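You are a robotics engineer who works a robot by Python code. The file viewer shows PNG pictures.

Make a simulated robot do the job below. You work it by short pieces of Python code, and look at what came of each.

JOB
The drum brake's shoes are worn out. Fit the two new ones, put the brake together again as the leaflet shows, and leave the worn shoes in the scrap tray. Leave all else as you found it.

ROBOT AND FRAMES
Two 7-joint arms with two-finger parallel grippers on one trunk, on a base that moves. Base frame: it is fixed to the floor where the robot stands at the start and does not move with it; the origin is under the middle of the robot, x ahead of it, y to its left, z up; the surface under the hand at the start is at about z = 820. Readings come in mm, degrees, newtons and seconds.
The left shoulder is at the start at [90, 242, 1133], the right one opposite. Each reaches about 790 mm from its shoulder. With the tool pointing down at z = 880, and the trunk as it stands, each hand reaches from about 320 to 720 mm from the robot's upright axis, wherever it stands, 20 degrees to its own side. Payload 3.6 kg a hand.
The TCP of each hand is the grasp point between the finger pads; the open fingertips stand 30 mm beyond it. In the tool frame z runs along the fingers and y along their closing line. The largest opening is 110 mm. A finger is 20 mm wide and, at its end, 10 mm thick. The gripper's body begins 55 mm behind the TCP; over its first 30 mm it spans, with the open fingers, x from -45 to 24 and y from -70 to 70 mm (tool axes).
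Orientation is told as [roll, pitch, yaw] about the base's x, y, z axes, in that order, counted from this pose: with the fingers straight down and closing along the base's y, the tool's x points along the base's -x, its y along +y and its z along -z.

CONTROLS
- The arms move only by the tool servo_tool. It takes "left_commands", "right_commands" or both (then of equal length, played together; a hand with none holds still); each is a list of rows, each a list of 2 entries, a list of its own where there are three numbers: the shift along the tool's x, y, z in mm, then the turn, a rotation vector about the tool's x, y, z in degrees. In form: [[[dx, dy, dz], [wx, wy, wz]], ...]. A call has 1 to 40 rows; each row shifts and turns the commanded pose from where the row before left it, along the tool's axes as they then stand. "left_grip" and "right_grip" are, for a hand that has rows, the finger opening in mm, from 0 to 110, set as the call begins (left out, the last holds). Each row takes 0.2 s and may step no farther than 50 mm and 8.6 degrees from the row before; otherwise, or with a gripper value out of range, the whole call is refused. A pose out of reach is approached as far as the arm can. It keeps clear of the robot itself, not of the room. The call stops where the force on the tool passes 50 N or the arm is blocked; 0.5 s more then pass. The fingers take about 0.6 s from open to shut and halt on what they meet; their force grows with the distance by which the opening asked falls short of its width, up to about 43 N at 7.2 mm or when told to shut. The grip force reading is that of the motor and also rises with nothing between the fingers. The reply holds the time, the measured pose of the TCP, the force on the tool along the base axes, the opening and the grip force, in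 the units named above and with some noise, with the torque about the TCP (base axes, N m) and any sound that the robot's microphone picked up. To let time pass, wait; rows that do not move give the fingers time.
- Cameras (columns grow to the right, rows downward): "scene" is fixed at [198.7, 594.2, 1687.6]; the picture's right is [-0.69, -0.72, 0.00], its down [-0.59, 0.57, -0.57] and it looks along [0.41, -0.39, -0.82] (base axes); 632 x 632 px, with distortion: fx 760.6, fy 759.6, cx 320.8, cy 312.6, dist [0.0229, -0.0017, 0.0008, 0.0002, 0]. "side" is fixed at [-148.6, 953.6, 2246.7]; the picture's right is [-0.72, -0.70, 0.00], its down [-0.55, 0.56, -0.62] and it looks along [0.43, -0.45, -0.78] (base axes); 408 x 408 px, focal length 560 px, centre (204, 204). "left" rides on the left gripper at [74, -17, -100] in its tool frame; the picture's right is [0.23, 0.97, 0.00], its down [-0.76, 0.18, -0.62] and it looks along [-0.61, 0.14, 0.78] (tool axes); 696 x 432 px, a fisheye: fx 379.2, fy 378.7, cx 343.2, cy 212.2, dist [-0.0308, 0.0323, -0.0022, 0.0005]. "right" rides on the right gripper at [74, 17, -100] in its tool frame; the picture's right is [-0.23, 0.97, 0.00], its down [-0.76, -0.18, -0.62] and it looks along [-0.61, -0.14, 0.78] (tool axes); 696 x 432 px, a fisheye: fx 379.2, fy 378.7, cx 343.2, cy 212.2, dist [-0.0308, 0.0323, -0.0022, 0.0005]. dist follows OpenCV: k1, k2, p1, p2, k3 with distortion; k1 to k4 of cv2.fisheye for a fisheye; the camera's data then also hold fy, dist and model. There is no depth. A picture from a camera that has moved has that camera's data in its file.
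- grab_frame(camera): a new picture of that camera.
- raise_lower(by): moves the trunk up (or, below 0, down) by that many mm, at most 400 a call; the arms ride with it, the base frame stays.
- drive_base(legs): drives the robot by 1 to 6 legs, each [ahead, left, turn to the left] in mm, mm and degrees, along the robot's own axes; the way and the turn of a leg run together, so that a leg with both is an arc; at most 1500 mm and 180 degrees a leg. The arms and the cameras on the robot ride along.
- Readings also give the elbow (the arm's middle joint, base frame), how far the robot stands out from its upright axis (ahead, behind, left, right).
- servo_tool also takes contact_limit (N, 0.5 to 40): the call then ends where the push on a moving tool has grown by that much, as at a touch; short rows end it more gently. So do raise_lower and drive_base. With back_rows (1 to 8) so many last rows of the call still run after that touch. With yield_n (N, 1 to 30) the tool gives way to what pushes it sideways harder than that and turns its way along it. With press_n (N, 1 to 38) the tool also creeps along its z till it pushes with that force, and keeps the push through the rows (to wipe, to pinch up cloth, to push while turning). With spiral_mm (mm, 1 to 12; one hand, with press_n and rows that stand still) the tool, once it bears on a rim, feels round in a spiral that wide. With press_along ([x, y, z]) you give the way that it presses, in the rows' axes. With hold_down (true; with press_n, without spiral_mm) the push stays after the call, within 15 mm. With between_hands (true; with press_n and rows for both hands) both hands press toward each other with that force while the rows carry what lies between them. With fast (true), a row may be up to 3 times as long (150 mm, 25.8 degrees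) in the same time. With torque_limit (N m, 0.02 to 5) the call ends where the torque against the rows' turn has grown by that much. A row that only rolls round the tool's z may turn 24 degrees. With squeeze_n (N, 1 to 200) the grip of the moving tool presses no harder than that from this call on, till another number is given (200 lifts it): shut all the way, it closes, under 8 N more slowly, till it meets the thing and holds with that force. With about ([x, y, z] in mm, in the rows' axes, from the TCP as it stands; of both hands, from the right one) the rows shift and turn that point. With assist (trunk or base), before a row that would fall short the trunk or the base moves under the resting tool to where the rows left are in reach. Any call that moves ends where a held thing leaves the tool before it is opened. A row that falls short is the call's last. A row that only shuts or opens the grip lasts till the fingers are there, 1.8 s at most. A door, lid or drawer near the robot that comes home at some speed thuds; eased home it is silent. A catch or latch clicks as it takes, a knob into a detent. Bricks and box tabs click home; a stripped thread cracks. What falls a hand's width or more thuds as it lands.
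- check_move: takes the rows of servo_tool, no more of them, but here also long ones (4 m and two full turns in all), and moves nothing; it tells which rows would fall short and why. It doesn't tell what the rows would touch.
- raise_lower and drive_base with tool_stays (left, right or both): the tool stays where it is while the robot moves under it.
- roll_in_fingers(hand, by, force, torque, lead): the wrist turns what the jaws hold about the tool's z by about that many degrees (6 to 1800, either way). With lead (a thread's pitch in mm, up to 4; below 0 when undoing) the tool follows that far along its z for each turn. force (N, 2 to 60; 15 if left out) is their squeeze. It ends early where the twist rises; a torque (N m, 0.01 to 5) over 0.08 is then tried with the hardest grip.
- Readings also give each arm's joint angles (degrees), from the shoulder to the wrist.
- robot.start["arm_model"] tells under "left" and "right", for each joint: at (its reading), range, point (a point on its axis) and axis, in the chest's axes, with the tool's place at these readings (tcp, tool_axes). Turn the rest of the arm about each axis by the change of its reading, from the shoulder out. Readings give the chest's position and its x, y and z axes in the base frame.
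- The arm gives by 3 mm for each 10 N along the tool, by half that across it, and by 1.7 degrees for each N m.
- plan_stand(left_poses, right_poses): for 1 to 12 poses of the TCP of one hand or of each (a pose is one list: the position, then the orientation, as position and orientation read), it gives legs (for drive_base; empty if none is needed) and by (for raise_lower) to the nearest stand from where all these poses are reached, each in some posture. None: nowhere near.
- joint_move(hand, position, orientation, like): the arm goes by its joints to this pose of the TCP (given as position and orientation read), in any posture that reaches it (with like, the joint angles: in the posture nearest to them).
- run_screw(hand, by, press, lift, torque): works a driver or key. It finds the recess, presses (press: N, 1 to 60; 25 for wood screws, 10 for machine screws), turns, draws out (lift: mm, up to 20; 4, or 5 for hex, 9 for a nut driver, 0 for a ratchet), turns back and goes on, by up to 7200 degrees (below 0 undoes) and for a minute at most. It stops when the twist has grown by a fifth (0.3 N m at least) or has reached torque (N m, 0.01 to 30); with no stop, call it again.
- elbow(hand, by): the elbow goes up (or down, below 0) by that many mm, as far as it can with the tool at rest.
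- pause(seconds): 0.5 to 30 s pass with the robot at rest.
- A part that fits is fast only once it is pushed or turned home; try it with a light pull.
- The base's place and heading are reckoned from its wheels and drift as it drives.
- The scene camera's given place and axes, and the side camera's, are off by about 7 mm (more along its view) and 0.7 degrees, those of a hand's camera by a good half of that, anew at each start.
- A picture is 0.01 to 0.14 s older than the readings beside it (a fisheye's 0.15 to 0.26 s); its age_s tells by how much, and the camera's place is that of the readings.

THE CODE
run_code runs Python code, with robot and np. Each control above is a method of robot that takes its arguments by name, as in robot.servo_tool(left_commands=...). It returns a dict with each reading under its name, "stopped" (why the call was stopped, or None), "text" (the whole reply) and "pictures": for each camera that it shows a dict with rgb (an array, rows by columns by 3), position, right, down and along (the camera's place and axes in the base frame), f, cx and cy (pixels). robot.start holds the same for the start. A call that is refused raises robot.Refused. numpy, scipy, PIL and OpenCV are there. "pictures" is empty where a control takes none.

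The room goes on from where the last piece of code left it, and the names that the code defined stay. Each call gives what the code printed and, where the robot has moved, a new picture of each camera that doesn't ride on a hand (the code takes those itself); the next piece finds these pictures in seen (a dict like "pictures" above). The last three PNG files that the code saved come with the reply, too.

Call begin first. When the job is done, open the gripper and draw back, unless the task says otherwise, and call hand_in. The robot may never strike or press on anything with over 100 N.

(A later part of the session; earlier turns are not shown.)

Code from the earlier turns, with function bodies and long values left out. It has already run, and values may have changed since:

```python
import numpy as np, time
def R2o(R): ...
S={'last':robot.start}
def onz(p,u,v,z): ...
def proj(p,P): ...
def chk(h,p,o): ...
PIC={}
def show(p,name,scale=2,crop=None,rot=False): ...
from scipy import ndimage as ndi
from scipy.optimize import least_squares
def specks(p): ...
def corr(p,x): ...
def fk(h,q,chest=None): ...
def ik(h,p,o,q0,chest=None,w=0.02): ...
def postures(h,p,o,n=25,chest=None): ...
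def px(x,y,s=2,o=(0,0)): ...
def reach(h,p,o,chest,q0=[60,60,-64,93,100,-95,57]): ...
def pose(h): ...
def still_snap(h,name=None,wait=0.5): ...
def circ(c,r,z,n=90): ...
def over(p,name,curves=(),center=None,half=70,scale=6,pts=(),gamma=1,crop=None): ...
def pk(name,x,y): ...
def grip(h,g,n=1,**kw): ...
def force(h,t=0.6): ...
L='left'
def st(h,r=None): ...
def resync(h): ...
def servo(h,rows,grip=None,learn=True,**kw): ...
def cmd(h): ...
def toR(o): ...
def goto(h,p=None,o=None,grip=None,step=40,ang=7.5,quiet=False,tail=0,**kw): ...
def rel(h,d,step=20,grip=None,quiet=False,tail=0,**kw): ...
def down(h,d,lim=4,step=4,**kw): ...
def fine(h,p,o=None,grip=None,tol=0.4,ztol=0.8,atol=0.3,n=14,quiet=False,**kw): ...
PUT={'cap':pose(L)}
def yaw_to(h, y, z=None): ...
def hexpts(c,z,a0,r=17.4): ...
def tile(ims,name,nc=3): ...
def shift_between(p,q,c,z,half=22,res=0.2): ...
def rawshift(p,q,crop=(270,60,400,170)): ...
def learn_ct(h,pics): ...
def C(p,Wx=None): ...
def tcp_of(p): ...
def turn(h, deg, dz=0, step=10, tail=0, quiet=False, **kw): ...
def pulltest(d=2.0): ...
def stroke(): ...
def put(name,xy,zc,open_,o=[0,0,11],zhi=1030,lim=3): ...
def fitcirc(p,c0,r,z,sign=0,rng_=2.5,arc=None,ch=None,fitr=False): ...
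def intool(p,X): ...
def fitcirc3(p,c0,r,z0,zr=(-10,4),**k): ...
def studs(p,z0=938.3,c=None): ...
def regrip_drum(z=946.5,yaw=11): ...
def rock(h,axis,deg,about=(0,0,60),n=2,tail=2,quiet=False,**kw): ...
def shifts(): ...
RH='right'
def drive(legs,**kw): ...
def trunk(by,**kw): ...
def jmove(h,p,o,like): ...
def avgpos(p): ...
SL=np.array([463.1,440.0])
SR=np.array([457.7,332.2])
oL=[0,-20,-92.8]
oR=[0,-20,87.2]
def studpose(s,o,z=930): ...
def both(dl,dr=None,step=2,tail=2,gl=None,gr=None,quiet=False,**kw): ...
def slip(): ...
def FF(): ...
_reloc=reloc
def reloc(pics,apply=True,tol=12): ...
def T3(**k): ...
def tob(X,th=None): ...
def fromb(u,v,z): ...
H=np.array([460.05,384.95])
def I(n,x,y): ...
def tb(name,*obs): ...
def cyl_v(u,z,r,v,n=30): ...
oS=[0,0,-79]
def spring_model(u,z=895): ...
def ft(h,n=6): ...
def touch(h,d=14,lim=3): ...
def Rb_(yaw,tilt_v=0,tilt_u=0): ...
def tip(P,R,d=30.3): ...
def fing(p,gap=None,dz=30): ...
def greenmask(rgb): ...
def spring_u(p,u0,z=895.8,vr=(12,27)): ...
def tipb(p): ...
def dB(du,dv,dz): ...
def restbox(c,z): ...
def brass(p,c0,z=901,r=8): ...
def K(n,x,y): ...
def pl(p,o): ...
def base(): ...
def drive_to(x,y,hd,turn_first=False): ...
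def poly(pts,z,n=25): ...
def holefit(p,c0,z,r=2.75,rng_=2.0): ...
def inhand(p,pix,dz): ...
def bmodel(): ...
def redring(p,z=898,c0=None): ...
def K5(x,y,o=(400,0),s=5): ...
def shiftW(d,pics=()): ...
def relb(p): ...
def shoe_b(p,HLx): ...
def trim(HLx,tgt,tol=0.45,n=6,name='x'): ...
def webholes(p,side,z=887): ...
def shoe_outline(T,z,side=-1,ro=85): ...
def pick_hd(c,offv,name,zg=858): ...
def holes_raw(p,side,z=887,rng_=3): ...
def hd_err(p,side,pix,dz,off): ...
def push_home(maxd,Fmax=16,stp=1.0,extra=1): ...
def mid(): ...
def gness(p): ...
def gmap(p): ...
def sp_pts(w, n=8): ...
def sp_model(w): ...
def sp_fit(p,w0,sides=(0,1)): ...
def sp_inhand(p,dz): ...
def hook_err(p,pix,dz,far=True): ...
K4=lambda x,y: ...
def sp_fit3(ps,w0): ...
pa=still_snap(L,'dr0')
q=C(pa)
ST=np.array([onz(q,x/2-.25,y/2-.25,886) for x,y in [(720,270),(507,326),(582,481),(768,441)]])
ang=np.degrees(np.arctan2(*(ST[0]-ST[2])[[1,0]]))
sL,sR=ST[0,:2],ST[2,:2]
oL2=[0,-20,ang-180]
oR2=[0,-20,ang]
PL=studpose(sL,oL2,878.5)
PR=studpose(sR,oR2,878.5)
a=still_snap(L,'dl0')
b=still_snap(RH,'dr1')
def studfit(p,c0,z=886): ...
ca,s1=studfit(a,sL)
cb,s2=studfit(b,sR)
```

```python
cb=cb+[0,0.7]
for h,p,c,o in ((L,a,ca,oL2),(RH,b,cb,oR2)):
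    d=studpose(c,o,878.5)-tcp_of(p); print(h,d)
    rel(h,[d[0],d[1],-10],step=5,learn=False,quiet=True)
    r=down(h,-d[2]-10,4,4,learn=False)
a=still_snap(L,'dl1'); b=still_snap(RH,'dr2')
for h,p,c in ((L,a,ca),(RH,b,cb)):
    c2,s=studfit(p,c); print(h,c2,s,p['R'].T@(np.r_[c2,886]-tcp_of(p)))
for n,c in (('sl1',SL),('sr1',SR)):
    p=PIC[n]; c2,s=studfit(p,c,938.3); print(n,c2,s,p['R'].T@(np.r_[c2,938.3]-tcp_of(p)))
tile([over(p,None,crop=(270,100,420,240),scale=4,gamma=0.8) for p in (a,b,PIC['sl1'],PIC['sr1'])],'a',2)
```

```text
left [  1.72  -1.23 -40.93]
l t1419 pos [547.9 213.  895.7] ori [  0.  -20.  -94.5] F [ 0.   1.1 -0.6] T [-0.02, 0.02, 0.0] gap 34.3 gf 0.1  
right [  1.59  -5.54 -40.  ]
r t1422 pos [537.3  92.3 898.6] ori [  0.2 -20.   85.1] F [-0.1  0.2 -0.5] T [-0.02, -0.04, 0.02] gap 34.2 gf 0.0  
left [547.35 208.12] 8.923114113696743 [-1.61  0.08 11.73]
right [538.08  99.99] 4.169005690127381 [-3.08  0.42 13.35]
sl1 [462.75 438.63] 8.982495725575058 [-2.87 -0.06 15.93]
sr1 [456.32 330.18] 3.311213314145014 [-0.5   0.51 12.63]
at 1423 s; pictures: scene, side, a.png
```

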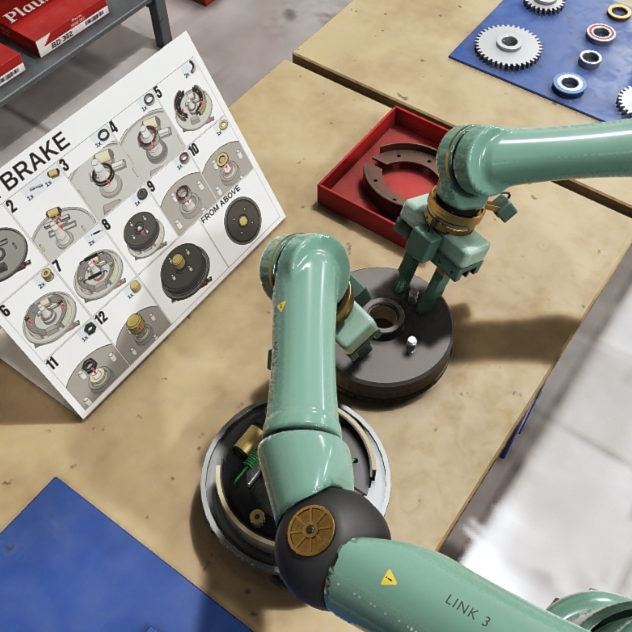

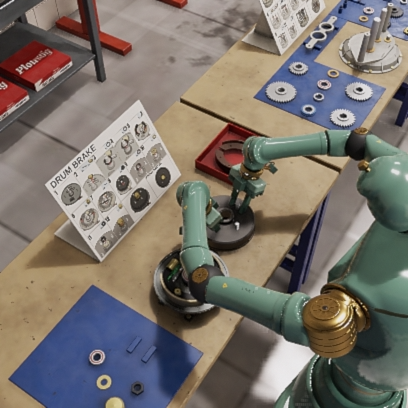

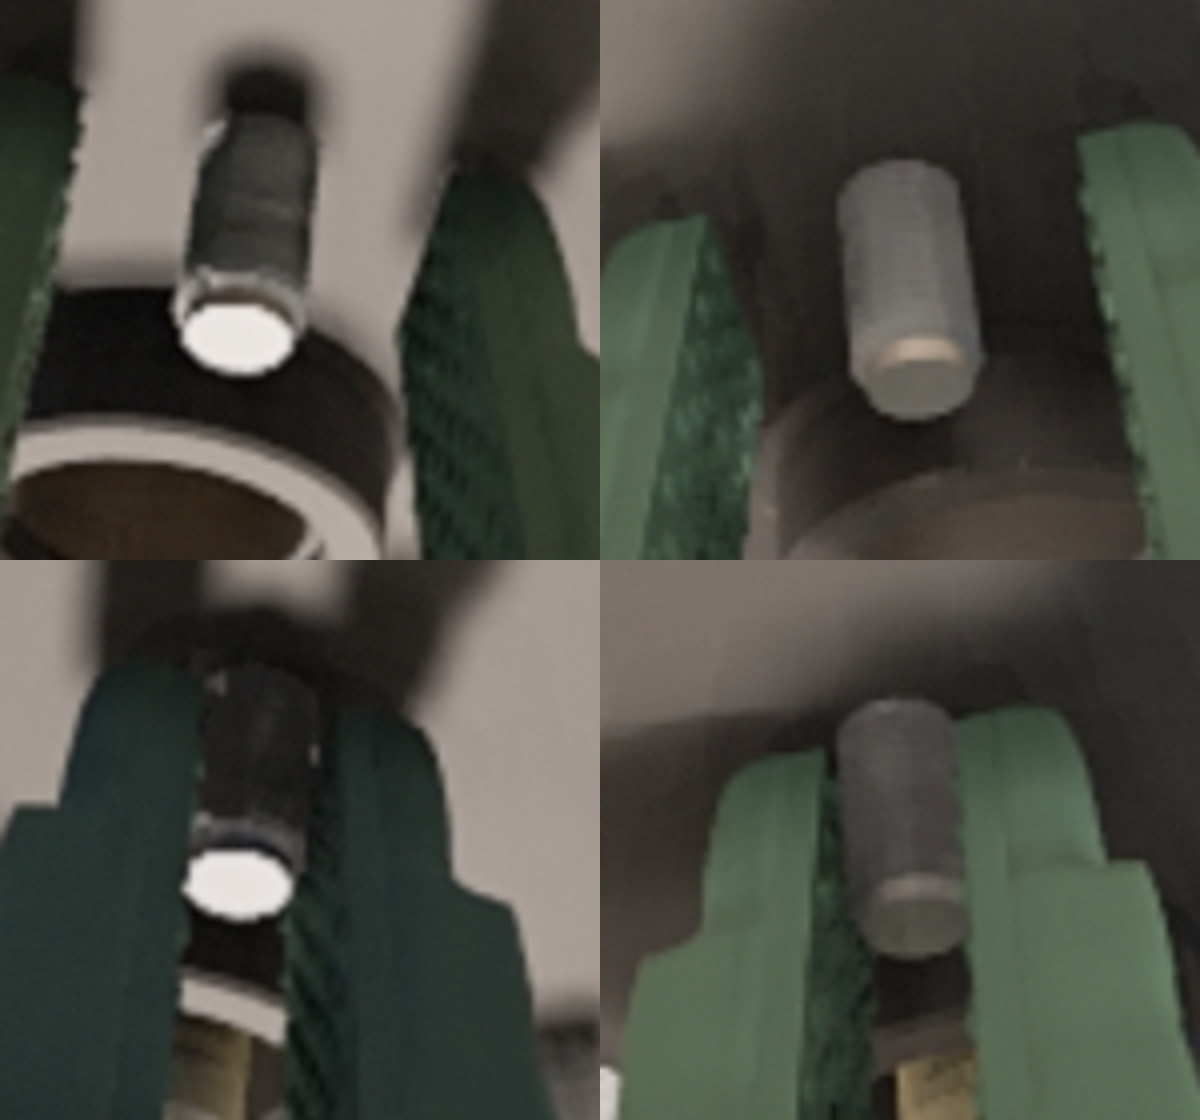

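```python
PIC['SL1']=PIC['sl1']; PIC['SR1']=PIC['sr1']
both([0,0,0],gl=16,gr=16,tail=2,quiet=True,squeeze_n=200)
both([0,0,0],gl=0,gr=0,tail=5)
a=still_snap(L,'sl1'); b=still_snap(RH,'sr1'); T0=[tcp_of(a),tcp_of(b)]; print(T0)
for i in range(5):
    r=both([0,0,2.0],step=1,tail=3,quiet=True); f=FF(); print(i,f[0].round(1),f[1].round(1),pose(L)[0][2].round(1),pose(RH)[0][2].round(1))
    if r['stopped'] or min(f[0][2],f[1][2])<-21: break
slip()
```

```text
l t1426 pos [547.7 212.5 896.2] ori [ -0.1 -20.  -94.5] Fm [ 0.2 -1.8  0.2] T [0.16, -0.1, 0.08] gap 10.6 gf 43.0  
r t1426 pos [538.5  92.8 898. ] ori [  0.1 -20.   85.3] Fm [0.3 1.1 0. ] T [-0.17, 0.0, -0.01] gap 11.3 gf 43.4  
[array([547.2 , 213.14, 896.26]), array([537.33,  92.86, 898.51])]
0 [-1.2 -3.8 -2.4] [ 1.2  3.5 -2.4] 896.8 898.0
1 [-4.1 -2.3 -5.4] [ 0.6  3.  -4.7] 896.8 898.0
2 [-3.2 -5.1 -7.6] [ 0.3  4.6 -9. ] 896.8 898.0
3 [ -1.1  -4.6 -11. ] [  0.1   4.3 -12.6] 896.3 897.1
4 [ -0.7  -3.  -14.3] [  0.5   2.8 -13.6] 896.7 897.4
   slip px [-0.01 -0.14] [-0.02 -0.07]
at 1433 s; pictures: scene, side
```

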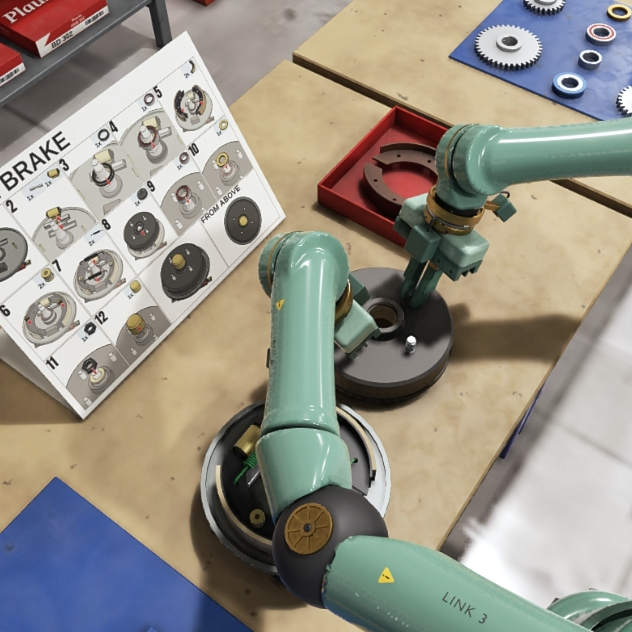

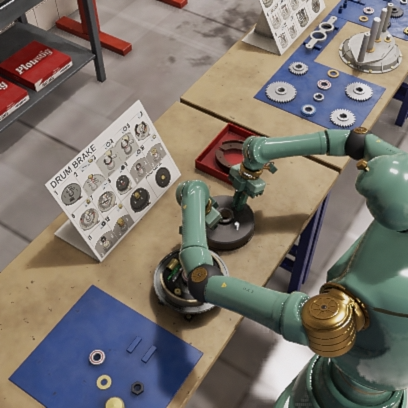

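```python
r=both([0,0,10],step=2,tail=3); s=slip()
if s<2 and not r['stopped']:
    r=both([0,0,30],step=4,tail=2); s=slip()
    if s<2 and not r['stopped']:
        r=both([0,0,120],step=6,tail=3); s=slip()
a=still_snap(L,'dl2'); b=still_snap(RH,'dr3'); print(tcp_of(a)-T0[0],tcp_of(b)-T0[1])
tile([over(p,None,crop=(130,0,560,300),scale=2) for p in (a,b)],'a',2)
```

```text
l t1435 pos [549.7 213.9 907.2] ori [ -0.4 -20.1 -94.3] Fm [ -0.6  -4.  -14.7] T [-0.05, 0.07, 0.01] gap 10.6 gf 42.8  
r t1435 pos [539.5  93.3 907.9] ori [  0.4 -20.   85.2] Fm [  0.7   4.2 -14.7] T [0.09, -0.05, 0.0] gap 11.3 gf 43.3  
   slip px [ 0.01 -0.12] [ 0.15 -0.05]
l t1438 pos [549.4 212.3 943. ] ori [ -0.5 -20.2 -94.3] Fm [ -1.   -5.2 -13.7] T [-0.12, 0.01, -0.03] gap 10.6 gf 43.1  
r t1438 pos [539.2  92.7 943.4] ori [  0.5 -19.7  85.1] Fm [  0.2   5.  -15. ] T [-0.12, -0.08, -0.06] gap 11.3 gf 43.1  
   slip px [-0.02 -0.14] [ 0.25 -0.27]
l t1444 pos [ 549.5  213.5 1062.5] ori [  0.  -20.  -94.2] Fm [  0.5   2.1 -13.2] T [0.0, -0.01, 0.03] gap 10.6 gf 43.0  
r t1444 pos [ 539.9   93.6 1065.4] ori [  0.1 -19.7  85.3] Fm [ -1.   -1.7 -16.3] T [-0.15, 0.02, -0.01] gap 11.3 gf 43.6  
   slip px [-0.01 -0.18] [ 0.12 -0.12]
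[  2.03   0.94 167.56] [  2.65   0.42 166.58]
at 1446 s; pictures: scene, side, a.png
```

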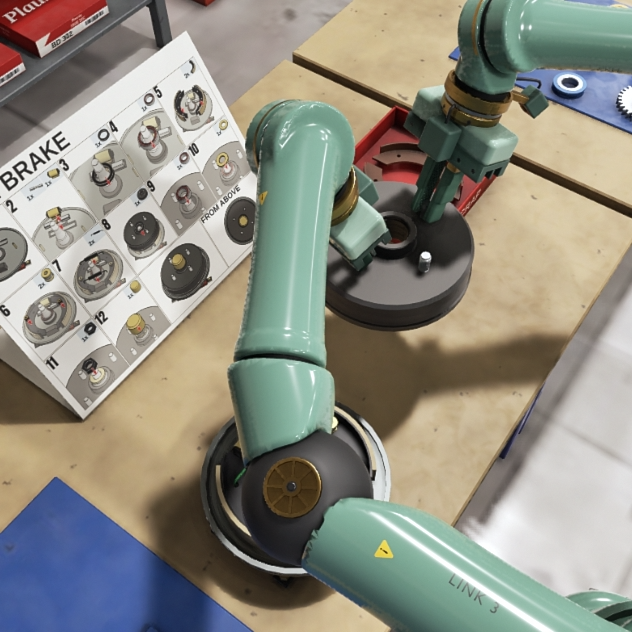

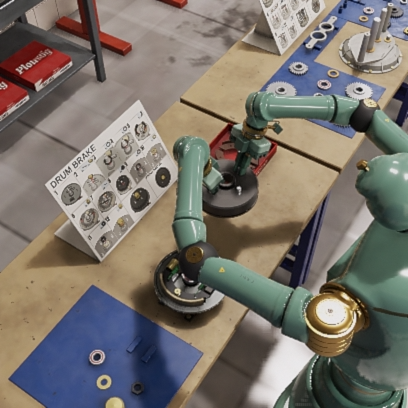

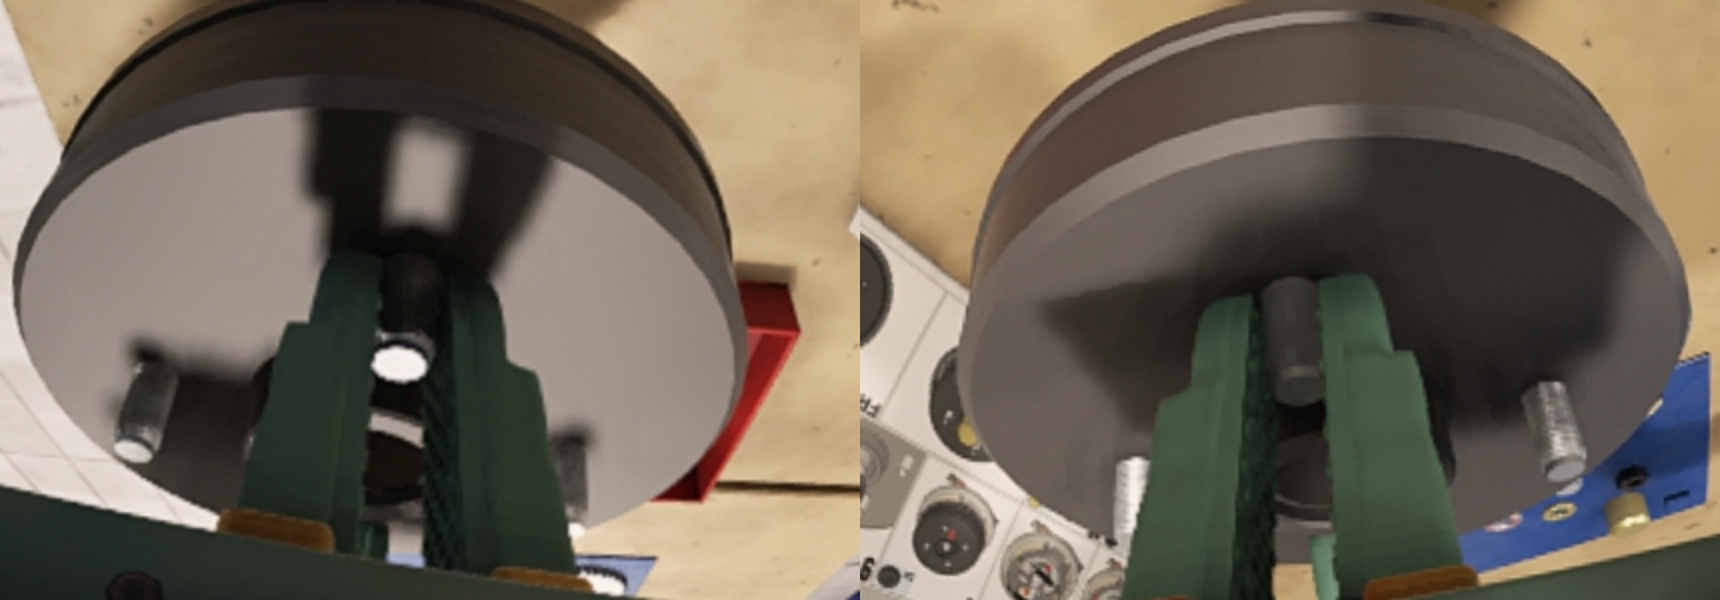

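```python
D0=np.array([543.2,155.1])
def Dpos():
    return D0+(pose(L)[0]-T0[0])[:2]
r=both([-40,0,0],step=5,tail=2,quiet=True); slip()
d=H-Dpos(); b_=base(); a_=np.radians(b_[2]); print(d,b_)
r=drive([[float(d[0]*np.cos(a_)+d[1]*np.sin(a_)),float(-d[0]*np.sin(a_)+d[1]*np.cos(a_)),0]],contact_limit=12)
print(base(),Dpos()); st(L); st(RH); slip()
a=still_snap(L,'dl3'); b=still_snap(RH,'dr4')
tile([over(p,None,[circ(H,112,872,120)],crop=(0,0,696,300),scale=2) for p in (a,b)],'a',1)
```

```text
slip px [-0.08 -0.2 ] [ 0.16 -0.26]
[-46.28 228.92] [-31.99 159.47   0.21]
drive None [-84.2, 390.5, 1.8] [603.0, 294.0, 410.0, 435.0]
[-82.3  390.48   0.81] [457.56 388.71]
l t1454 pos [ 461.6  446.8 1063.9] ori [ -0.1 -19.9 -94.3] F [ -3.3   0.8 -15.4] T [0.01, 0.0, -0.23] gap 10.6 gf 43.0  
r t1454 pos [ 451.5  326.7 1064.2] ori [  0.  -19.8  85.5] F [  2.8  -0.1 -14. ] T [-0.05, -0.01, -0.14] gap 11.3 gf 43.5  
   slip px [-0.04 -0.22] [0.77 0.36]
at 1456 s; pictures: scene, side, a.png
```

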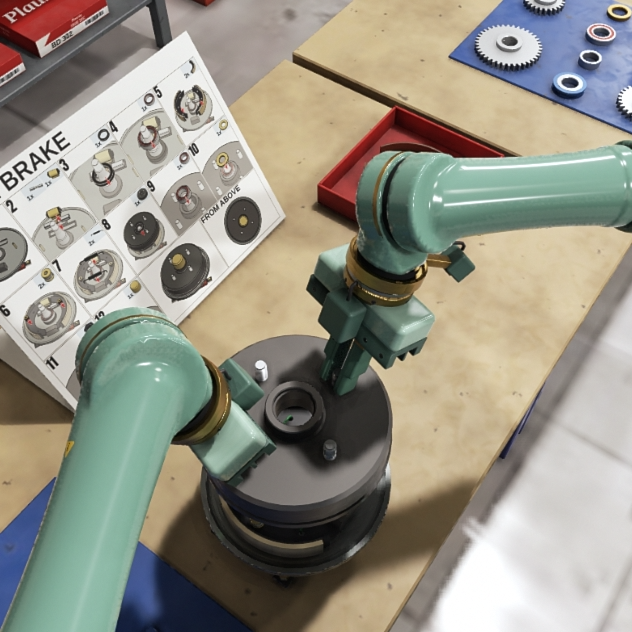

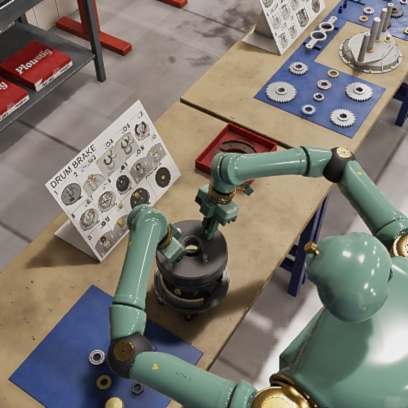

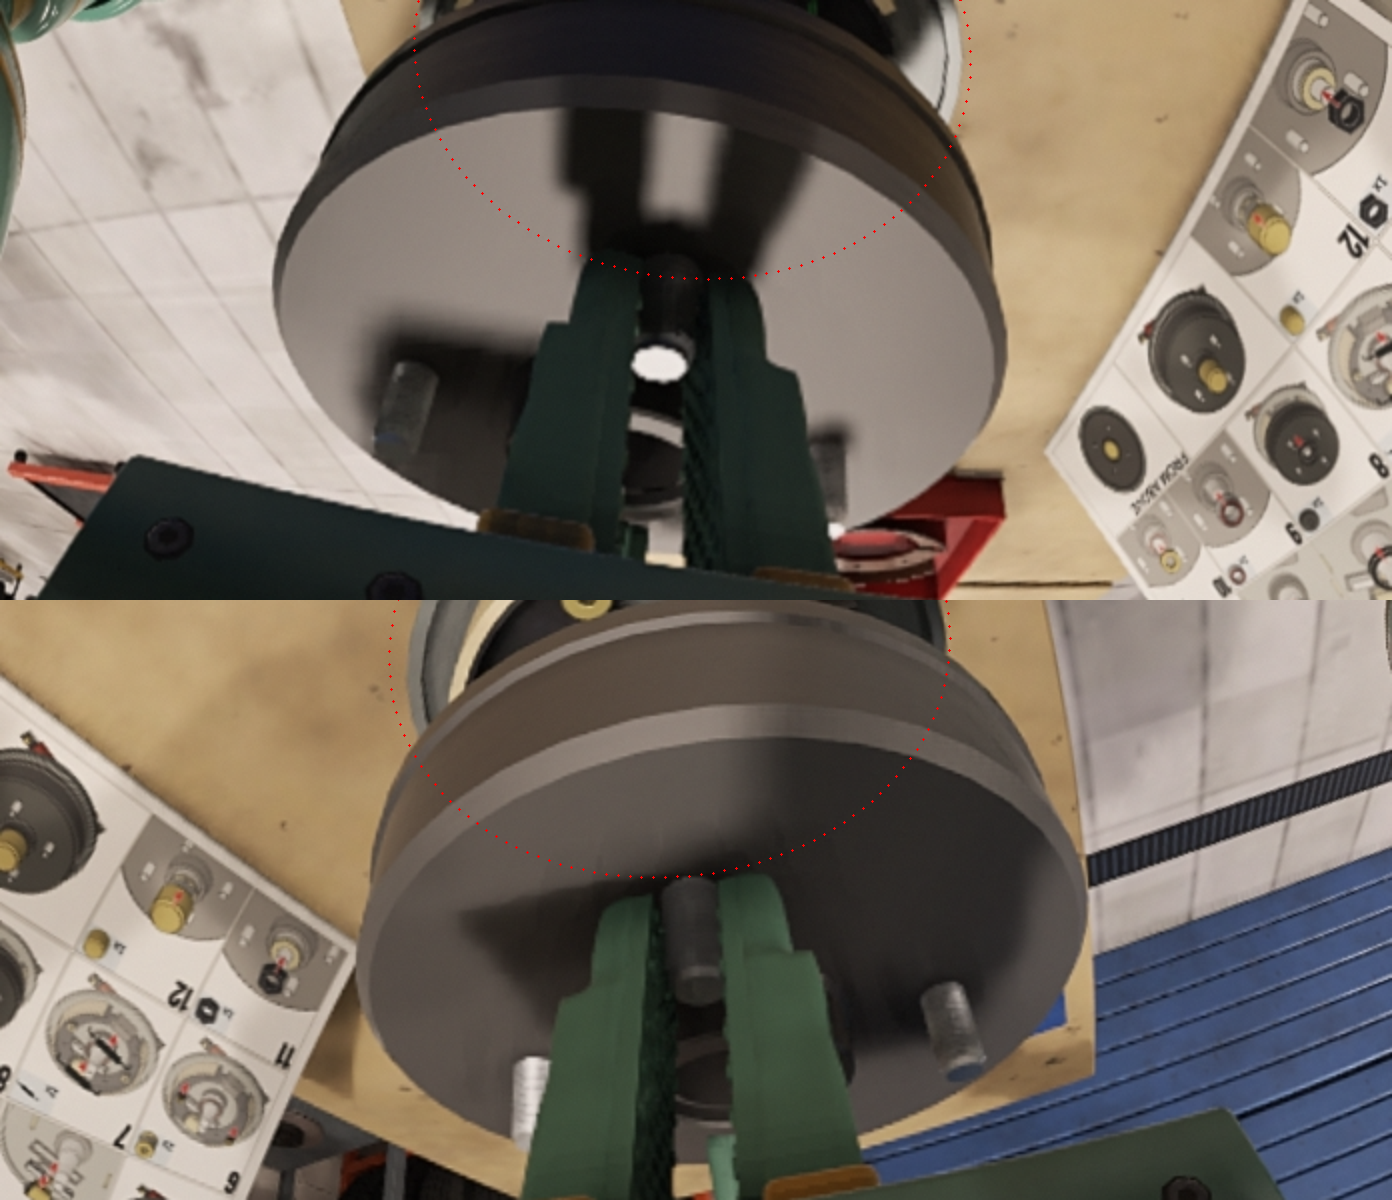

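```python
def rim_pts(p,c,r,z,rng_=6,thr=0.07):
    q=C(p); a=q['rgb'].astype(float); g=ndi.gaussian_filter((a[...,0]-a[...,2])/(a.sum(2)/3+20),0.6); Lm=a.mean(2)
    rs=np.arange(-rng_,rng_+.01,0.2); out=[]
    for an in np.radians(np.arange(0,360,2)):
        u=np.array([np.cos(an),np.sin(an)]); uv=proj(q,np.c_[np.array(c[:2])+(r+rs)[:,None]*u,np.full(len(rs),z)])
        if uv.min()<1 or uv[:,0].max()>694 or uv[:,1].max()>300: continue
        s=ndi.map_coordinates(g,[uv[:,1],uv[:,0]],order=1); d=np.gradient(ndi.gaussian_filter1d(s,1.5))/0.2; i=d.argmax()
        if 4<i<len(rs)-5 and d[i]>thr and s[-4:].mean()>0.3 and s[max(0,i-10):max(1,i-5)].mean()<0.16: out.append(uv[i])
    return q,np.array(out)
obs=[]
for n in ('u4','u0','e6','z10','e5','z11','q0','g0','va4','vb4','f8'):
    p=PIC[n]; x,m,e=redring(p)
    if m<35: continue
    q,uv=rim_pts(p,x[:2],108,872); 
    if len(uv)>10: obs.append((q,uv,x[:2])); print(n,len(uv))
def res(w): return np.concatenate([[np.linalg.norm(onz(q,u,v,w[1])[:2]-c)-w[0] for u,v in uv] for q,uv,c in obs])
s=least_squares(res,[108,872],loss='soft_l1',f_scale=0.3); print(s.x,np.median(np.abs(s.fun))); RIM=s.x
def plate(p,c0=H):
    q,uv=rim_pts(p,c0,*RIM,rng_=8); P=np.array([onz(q,u,v,RIM[1])[:2] for u,v in uv])
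    s=least_squares(lambda w:np.linalg.norm(P-w,axis=1)-RIM[0],np.array(c0,float),loss='cauchy',f_scale=0.4)
    an=np.degrees(np.arctan2(*(P-s.x)[:,::-1].T))[np.abs(s.fun)<0.8]
    return s.x,len(an),np.median(np.abs(s.fun)).round(2),np.unique((an//15*15).astype(int))
for n in ('SL1','SR1','sl','sr','dl3','dr4'):
    try: print(n,plate(PIC[n]),tcp_of(PIC[n]))
    except Exception as e: print(n,e)
for p in (a,b):
    try: _reloc([p],apply=False)
    except Exception as e: print(e)
```

```text
u4 69
u0 70
e6 60
z10 55
e5 67
z11 62
q0 25
g0 56
f8 41
[107.24 874.97] 0.3397719490068454
SL1 (array([459.8 , 385.47]), 41, np.float64(0.2), array([  0,  15,  30,  45, 120, 135, 150, 165])) [463.22 446.84 952.24]
SR1 (array([460.67, 383.72]), 46, np.float64(0.23), array([-180, -165, -150,  -75,  -60,  -45,  -30,  165])) [456.56 325.36 949.99]
sl (array([460.11, 384.94]), 33, np.float64(0.25), array([  0,  15,  30,  45, 135, 150, 165])) [464.41 446.5  988.  ]
sr (array([459.39, 383.61]), 38, np.float64(0.2), array([-180, -165,  -75,  -60,  -45,  -30,  165])) [455.27 326.55 990.72]
dl3 (array([458.5 , 390.48]), 16, np.float64(0.12), array([  0,  15,  30, 165])) [ 461.45  446.38 1063.79]
dr4 (array([459.38, 389.48]), 22, np.float64(0.09), array([-180,  -60,  -45,  -30,  165])) [ 451.17  325.52 1064.52]
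reloc [ 0.86 -5.31 -0.62] at [647.05 425.24] n 3 of 5 rms 0.26
reloc [-0.23 -4.95  0.26] at [453.83 396.01] n 2 of 2 rms 0.23
at 1456 s; pictures: none, as the robot has not moved
```

```python
stL=np.array([547.35,208.12]); stR=np.array([538.08,100.5])
def drum_err(names=(None,None)):
    a=still_snap(L,names[0]); b=still_snap(RH,names[1],wait=0.5)
    pl,n1,e1,_=plate(a,H+[-1,5]); pr,n2,e2,_=plate(b,H+[-1,5])
    l=stL+(tcp_of(a)-T0[0])[:2]-pl; r=stR+(tcp_of(b)-T0[1])[:2]-pr
    up=np.array([tcp_of(a)[2]-T0[0][2],tcp_of(b)[2]-T0[1][2]])
    print('L',l,n1,'R',r,n2,'mid',(l+r)/2,'sep',np.linalg.norm(l-r).round(1),'above seat',up-52.3); return (l+r)/2,a,b
both([2.2,3.0,-25],step=4,tail=2,quiet=True,contact_limit=6)
e,a,b=drum_err()
both([-0.7*e[0],-0.7*e[1],-30],step=3,tail=2,contact_limit=6)
e,a,b=drum_err(('dl4','dr5')); slip()
tile([over(p,None,[circ(plate(p,H+[-1,5])[0],RIM[0],RIM[1],120)],crop=(100,0,596,300),scale=2) for p in (a,b)],'a',1)
```

```text
L [ 4.47 56.62] 19 R [ -4.81 -53.83] 23 mid [-0.17  1.39] sep 110.8 above seat [90.46 88.3 ]
l t1462 pos [ 463.6  447.8 1007.3] ori [ -0.2 -19.9 -94.4] Fm [ -0.2   2.5 -13.8] T [-0.11, -0.06, -0.07] gap 10.6 gf 42.6  
r t1462 pos [ 454.2  326.7 1009.3] ori [  0.2 -19.9  85.4] Fm [  0.4  -2.7 -16. ] T [-0.11, 0.1, 0.08] gap 11.3 gf 43.0  
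L [ 5.15 55.78] 23 R [ -4.53 -53.13] 30 mid [0.31 1.33] sep 109.3 above seat [59.35 58.91]
   slip px [-0.06 -0.25] [0.42 0.42]
at 1464 s; pictures: scene, side, a.png
```

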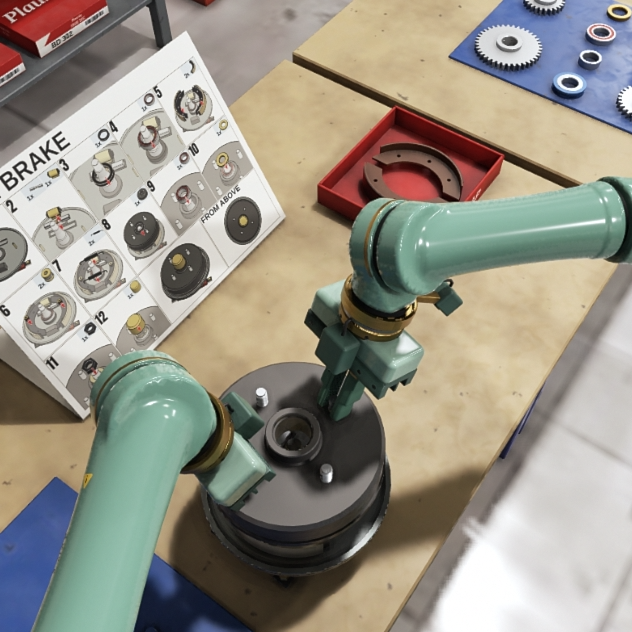

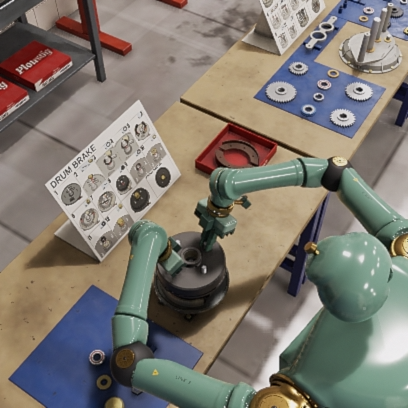

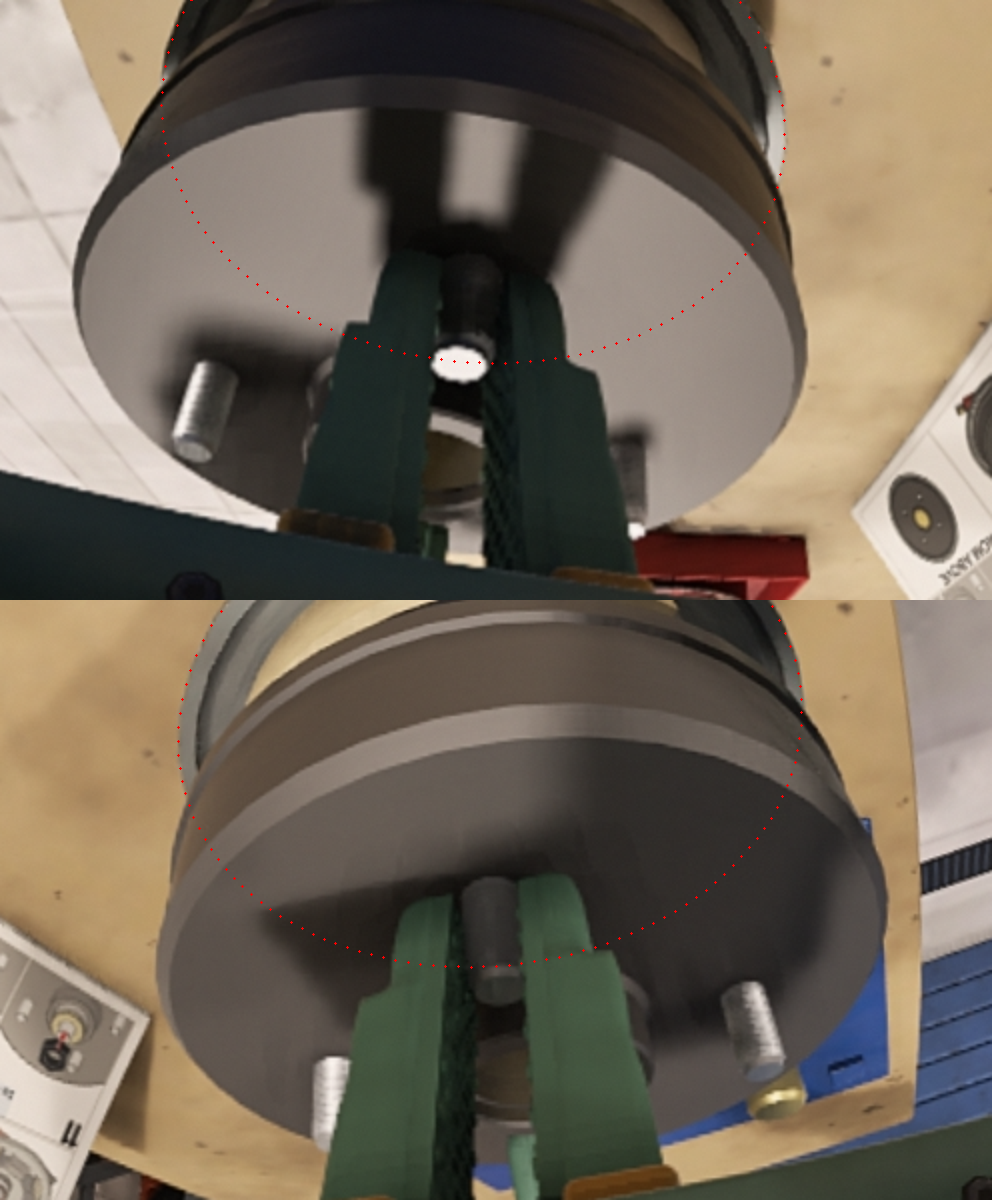

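```python
both([-0.2,-0.9,-24],step=3,tail=2,contact_limit=5)
e,a,b=drum_err(('dl5','dr6')); slip()
tile([over(p,None,[circ(plate(p,H+[-1,5])[0],RIM[0],RIM[1],120)],crop=(100,0,596,300),scale=2) for p in (a,b)],'a',1)
```

```text
l t1466 pos [464.2 446.1 984.2] ori [ -0.2 -19.7 -94.5] Fm [ -1.9   1.5 -14.4] T [0.08, -0.07, -0.18] gap 10.6 gf 42.6  
r t1466 pos [453.  325.7 985.2] ori [  0.1 -19.9  85.2] Fm [  1.7  -1.7 -15.3] T [-0.12, 0.06, -0.1] gap 11.3 gf 43.2  
L [ 5.43 53.55] 27 R [ -4.24 -55.05] 35 mid [ 0.6  -0.75] sep 109.0 above seat [36.22 34.71]
   slip px [-0.03 -0.25] [0.25 0.14]
at 1468 s; pictures: scene, side, a.png
```

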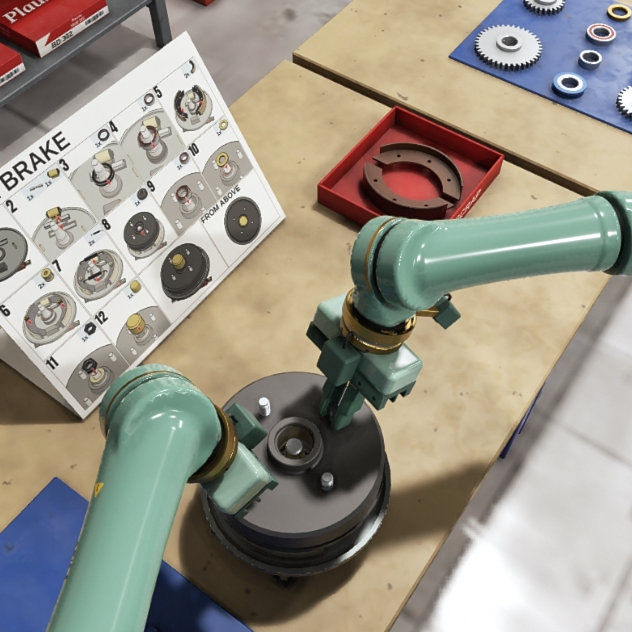

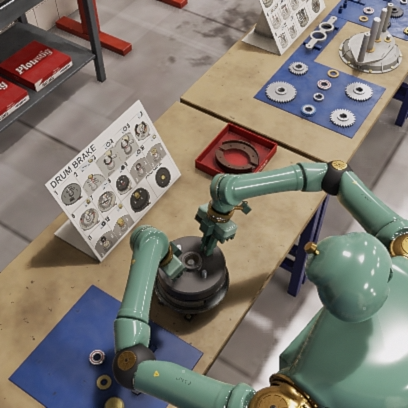

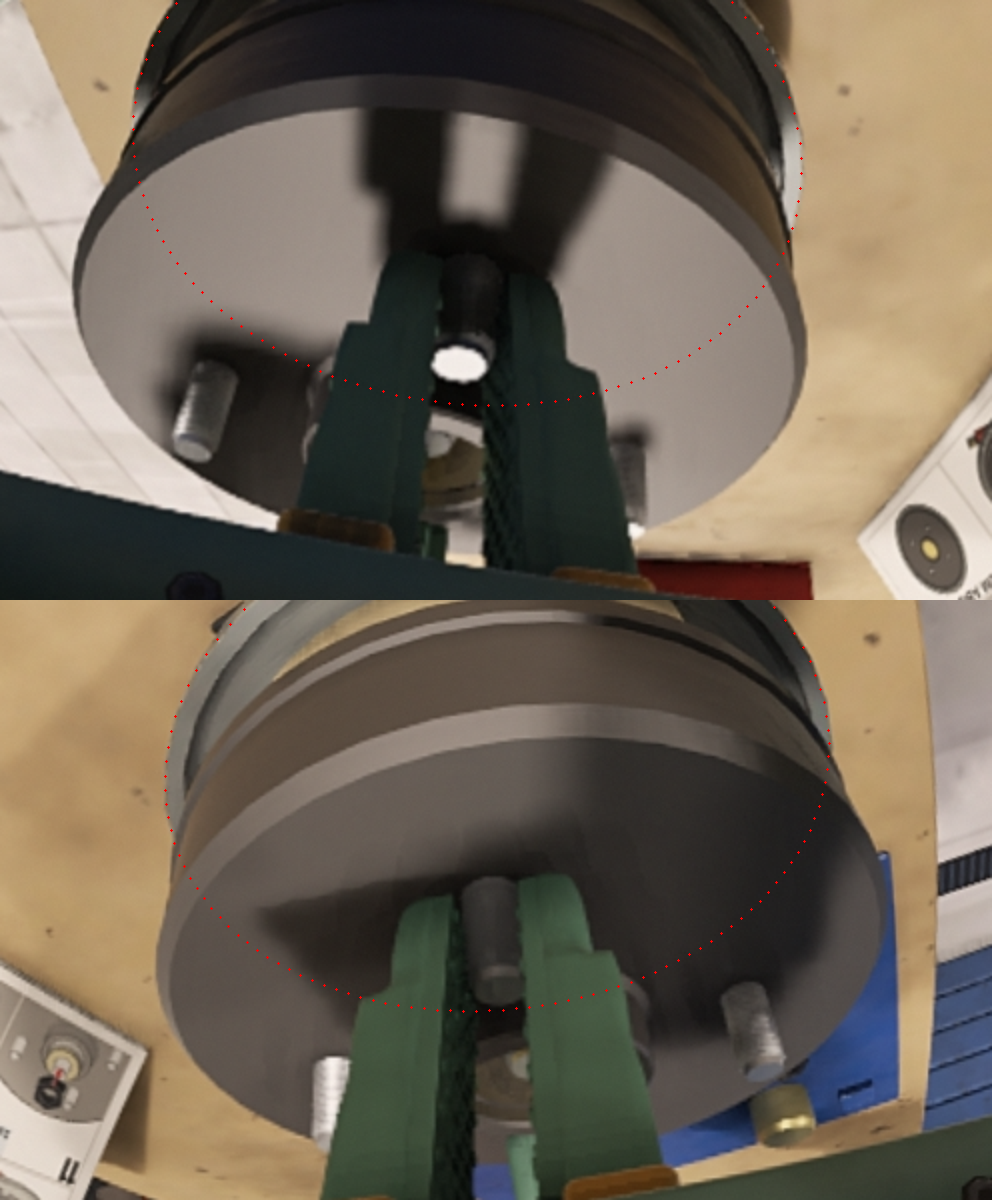

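```python
both([-0.4,0.5,-0.6],[-0.4,0.5,0],step=1,tail=1,quiet=True)
r=both([0,0,-16],step=1.5,tail=2,contact_limit=4)
e,a,b=drum_err(); slip()
if not r['stopped']:
    r=both([-0.5*e[0],-0.5*e[1],-14],step=1.5,tail=2,contact_limit=4)
    e,a,b=drum_err(); slip()
tile([over(p,None,[circ(plate(p,H+[-1,5])[0],RIM[0],RIM[1],120)],crop=(100,0,596,300),scale=2) for p in (a,b)],'a',1)
```

```text
l t1471 pos [464.6 446.  967.6] ori [ -0.2 -19.7 -94.2] Fm [  1.2  -1.1 -13.7] T [0.03, -0.06, 0.01] gap 10.6 gf 42.9  
r t1471 pos [454.4 325.8 968.8] ori [  0.1 -20.   85.6] Fm [ -1.1   1.7 -15.4] T [-0.11, 0.1, 0.1] gap 11.3 gf 43.1  
L [ 4.18 54.17] 33 R [ -4.78 -53.65] 43 mid [-0.3   0.26] sep 108.2 above seat [20.17 18.45]
   slip px [-0.03 -0.24] [ 0.3  -0.04]
l t1477 pos [463.2 447.5 954.8] ori [ -0.1 -20.  -94.4] Fm [  1.2   2.4 -14.1] T [0.0, -0.16, -0.09] gap 10.6 gf 42.6  
r t1477 pos [452.9 326.2 955.9] ori [  0.  -20.   85.3] Fm [  0.3   0.6 -15.4] T [-0.15, 0.0, -0.08] gap 11.3 gf 43.1  
L [ 4.31 53.58] 39 R [ -5.09 -53.25] 47 mid [-0.39  0.16] sep 107.2 above seat [6.35 5.36]
   slip px [-0.01 -0.25] [0.19 0.07]
at 1479 s; pictures: scene, side, a.png
```

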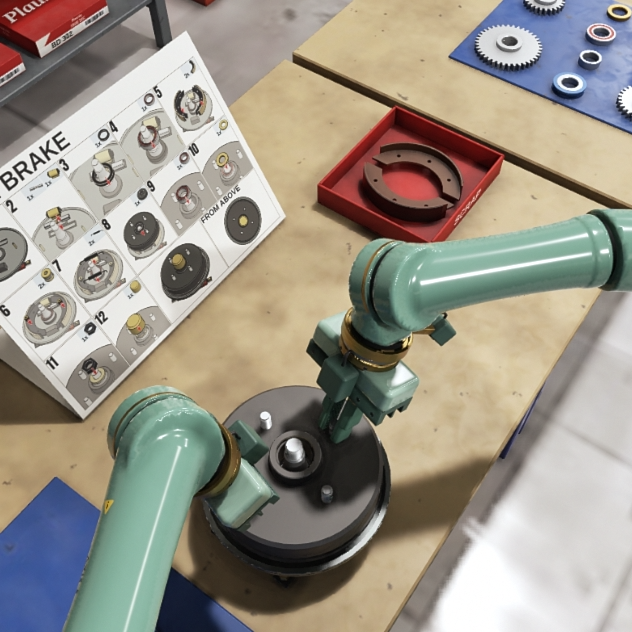

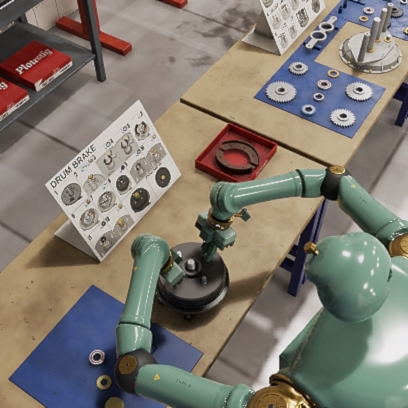

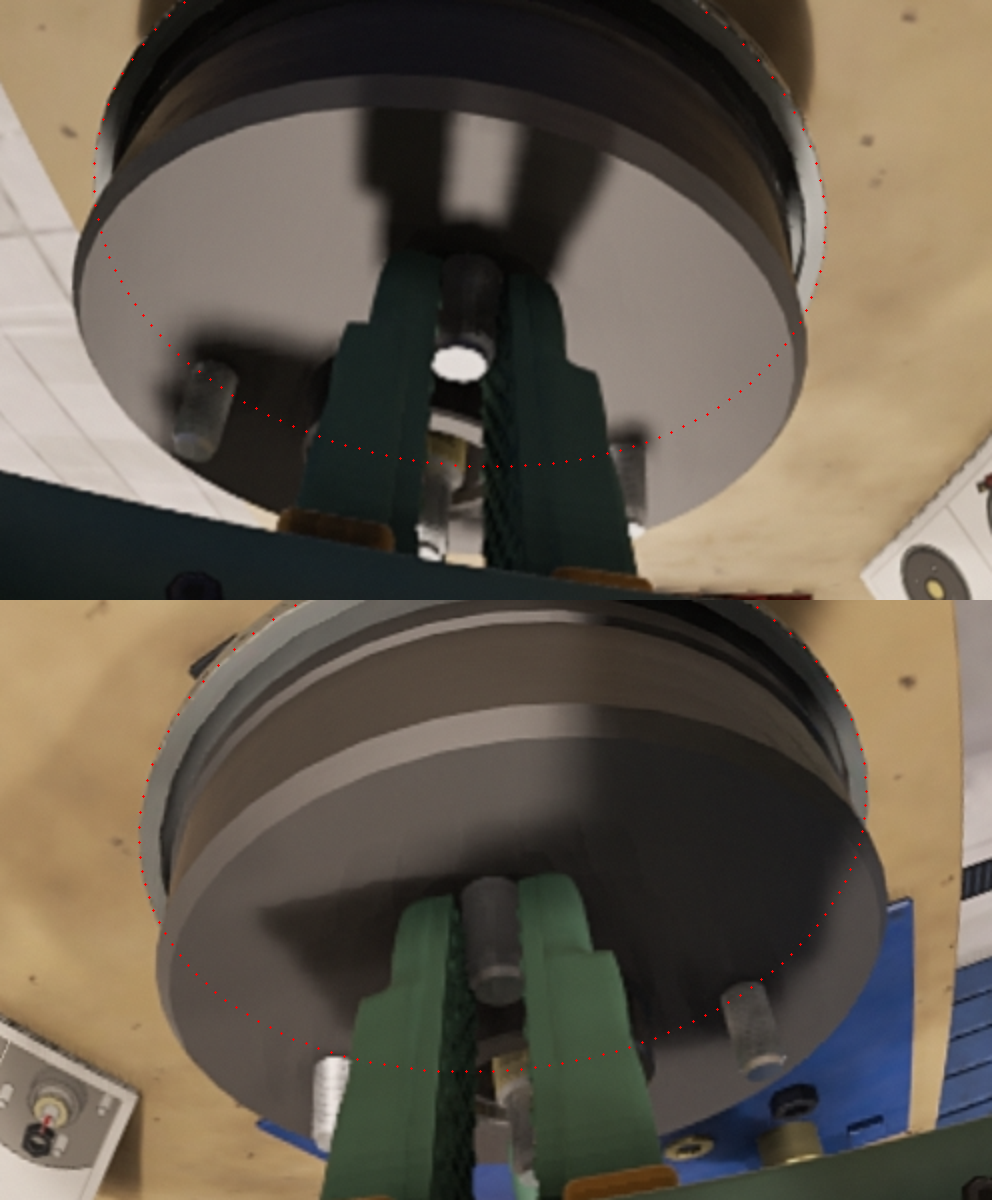

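```python
for i in range(16):
    r=both([0,0,-1.5],step=0.75,tail=3,quiet=True); f=FF(); print(i,f[0].round(1),f[1].round(1),(pose(L)[0][2]-T0[0][2]-52.3).round(1),(pose(RH)[0][2]-T0[1][2]-52.3).round(1),r.get('heard',''))
    if r['stopped'] or f[0][2]+f[1][2]>-2 or max(f[0][2],f[1][2])>6: break
e,a,b=drum_err(('dl6','dr7'))
tile([over(p,None,crop=(130,0,560,300),scale=2) for p in (a,b,PIC['SL1'],PIC['SR1'])],'a',2)
```

```text
0 [ -0.4  -0.5 -12. ] [  2.2   2.9 -16.8] 4.4 3.1 
1 [ -1.4  -1.2 -10.5] [  2.3   3.2 -18. ] 2.4 2.3 
2 [ -0.8  -0.7 -10. ] [  3.3   3.2 -18.9] -0.5 -0.6 
3 [-1.5 -2.2 -7.9] [  4.6   5.4 -17.3] -0.6 0.6 
4 [-0.5 -2.1 -3.4] [  5.4   5.4 -13.6] -0.7 0.5 
5 [-0.2 -2.4 -1.1] [  6.    5.7 -11.9] -0.7 0.5 
6 [ 0.3 -2.8  1. ] [ 5.8  5.3 -8.1] -0.6 0.3 
7 [ 0.4 -3.   5.5] [ 6.4  5.3 -5.7] -0.7 -0.7 
L [ 5.17 53.88] 43 R [ -6.28 -53.19] 42 mid [-0.56  0.35] sep 107.7 above seat [ 0.47 -0.96]
at 1489 s; pictures: scene, side, a.png
```

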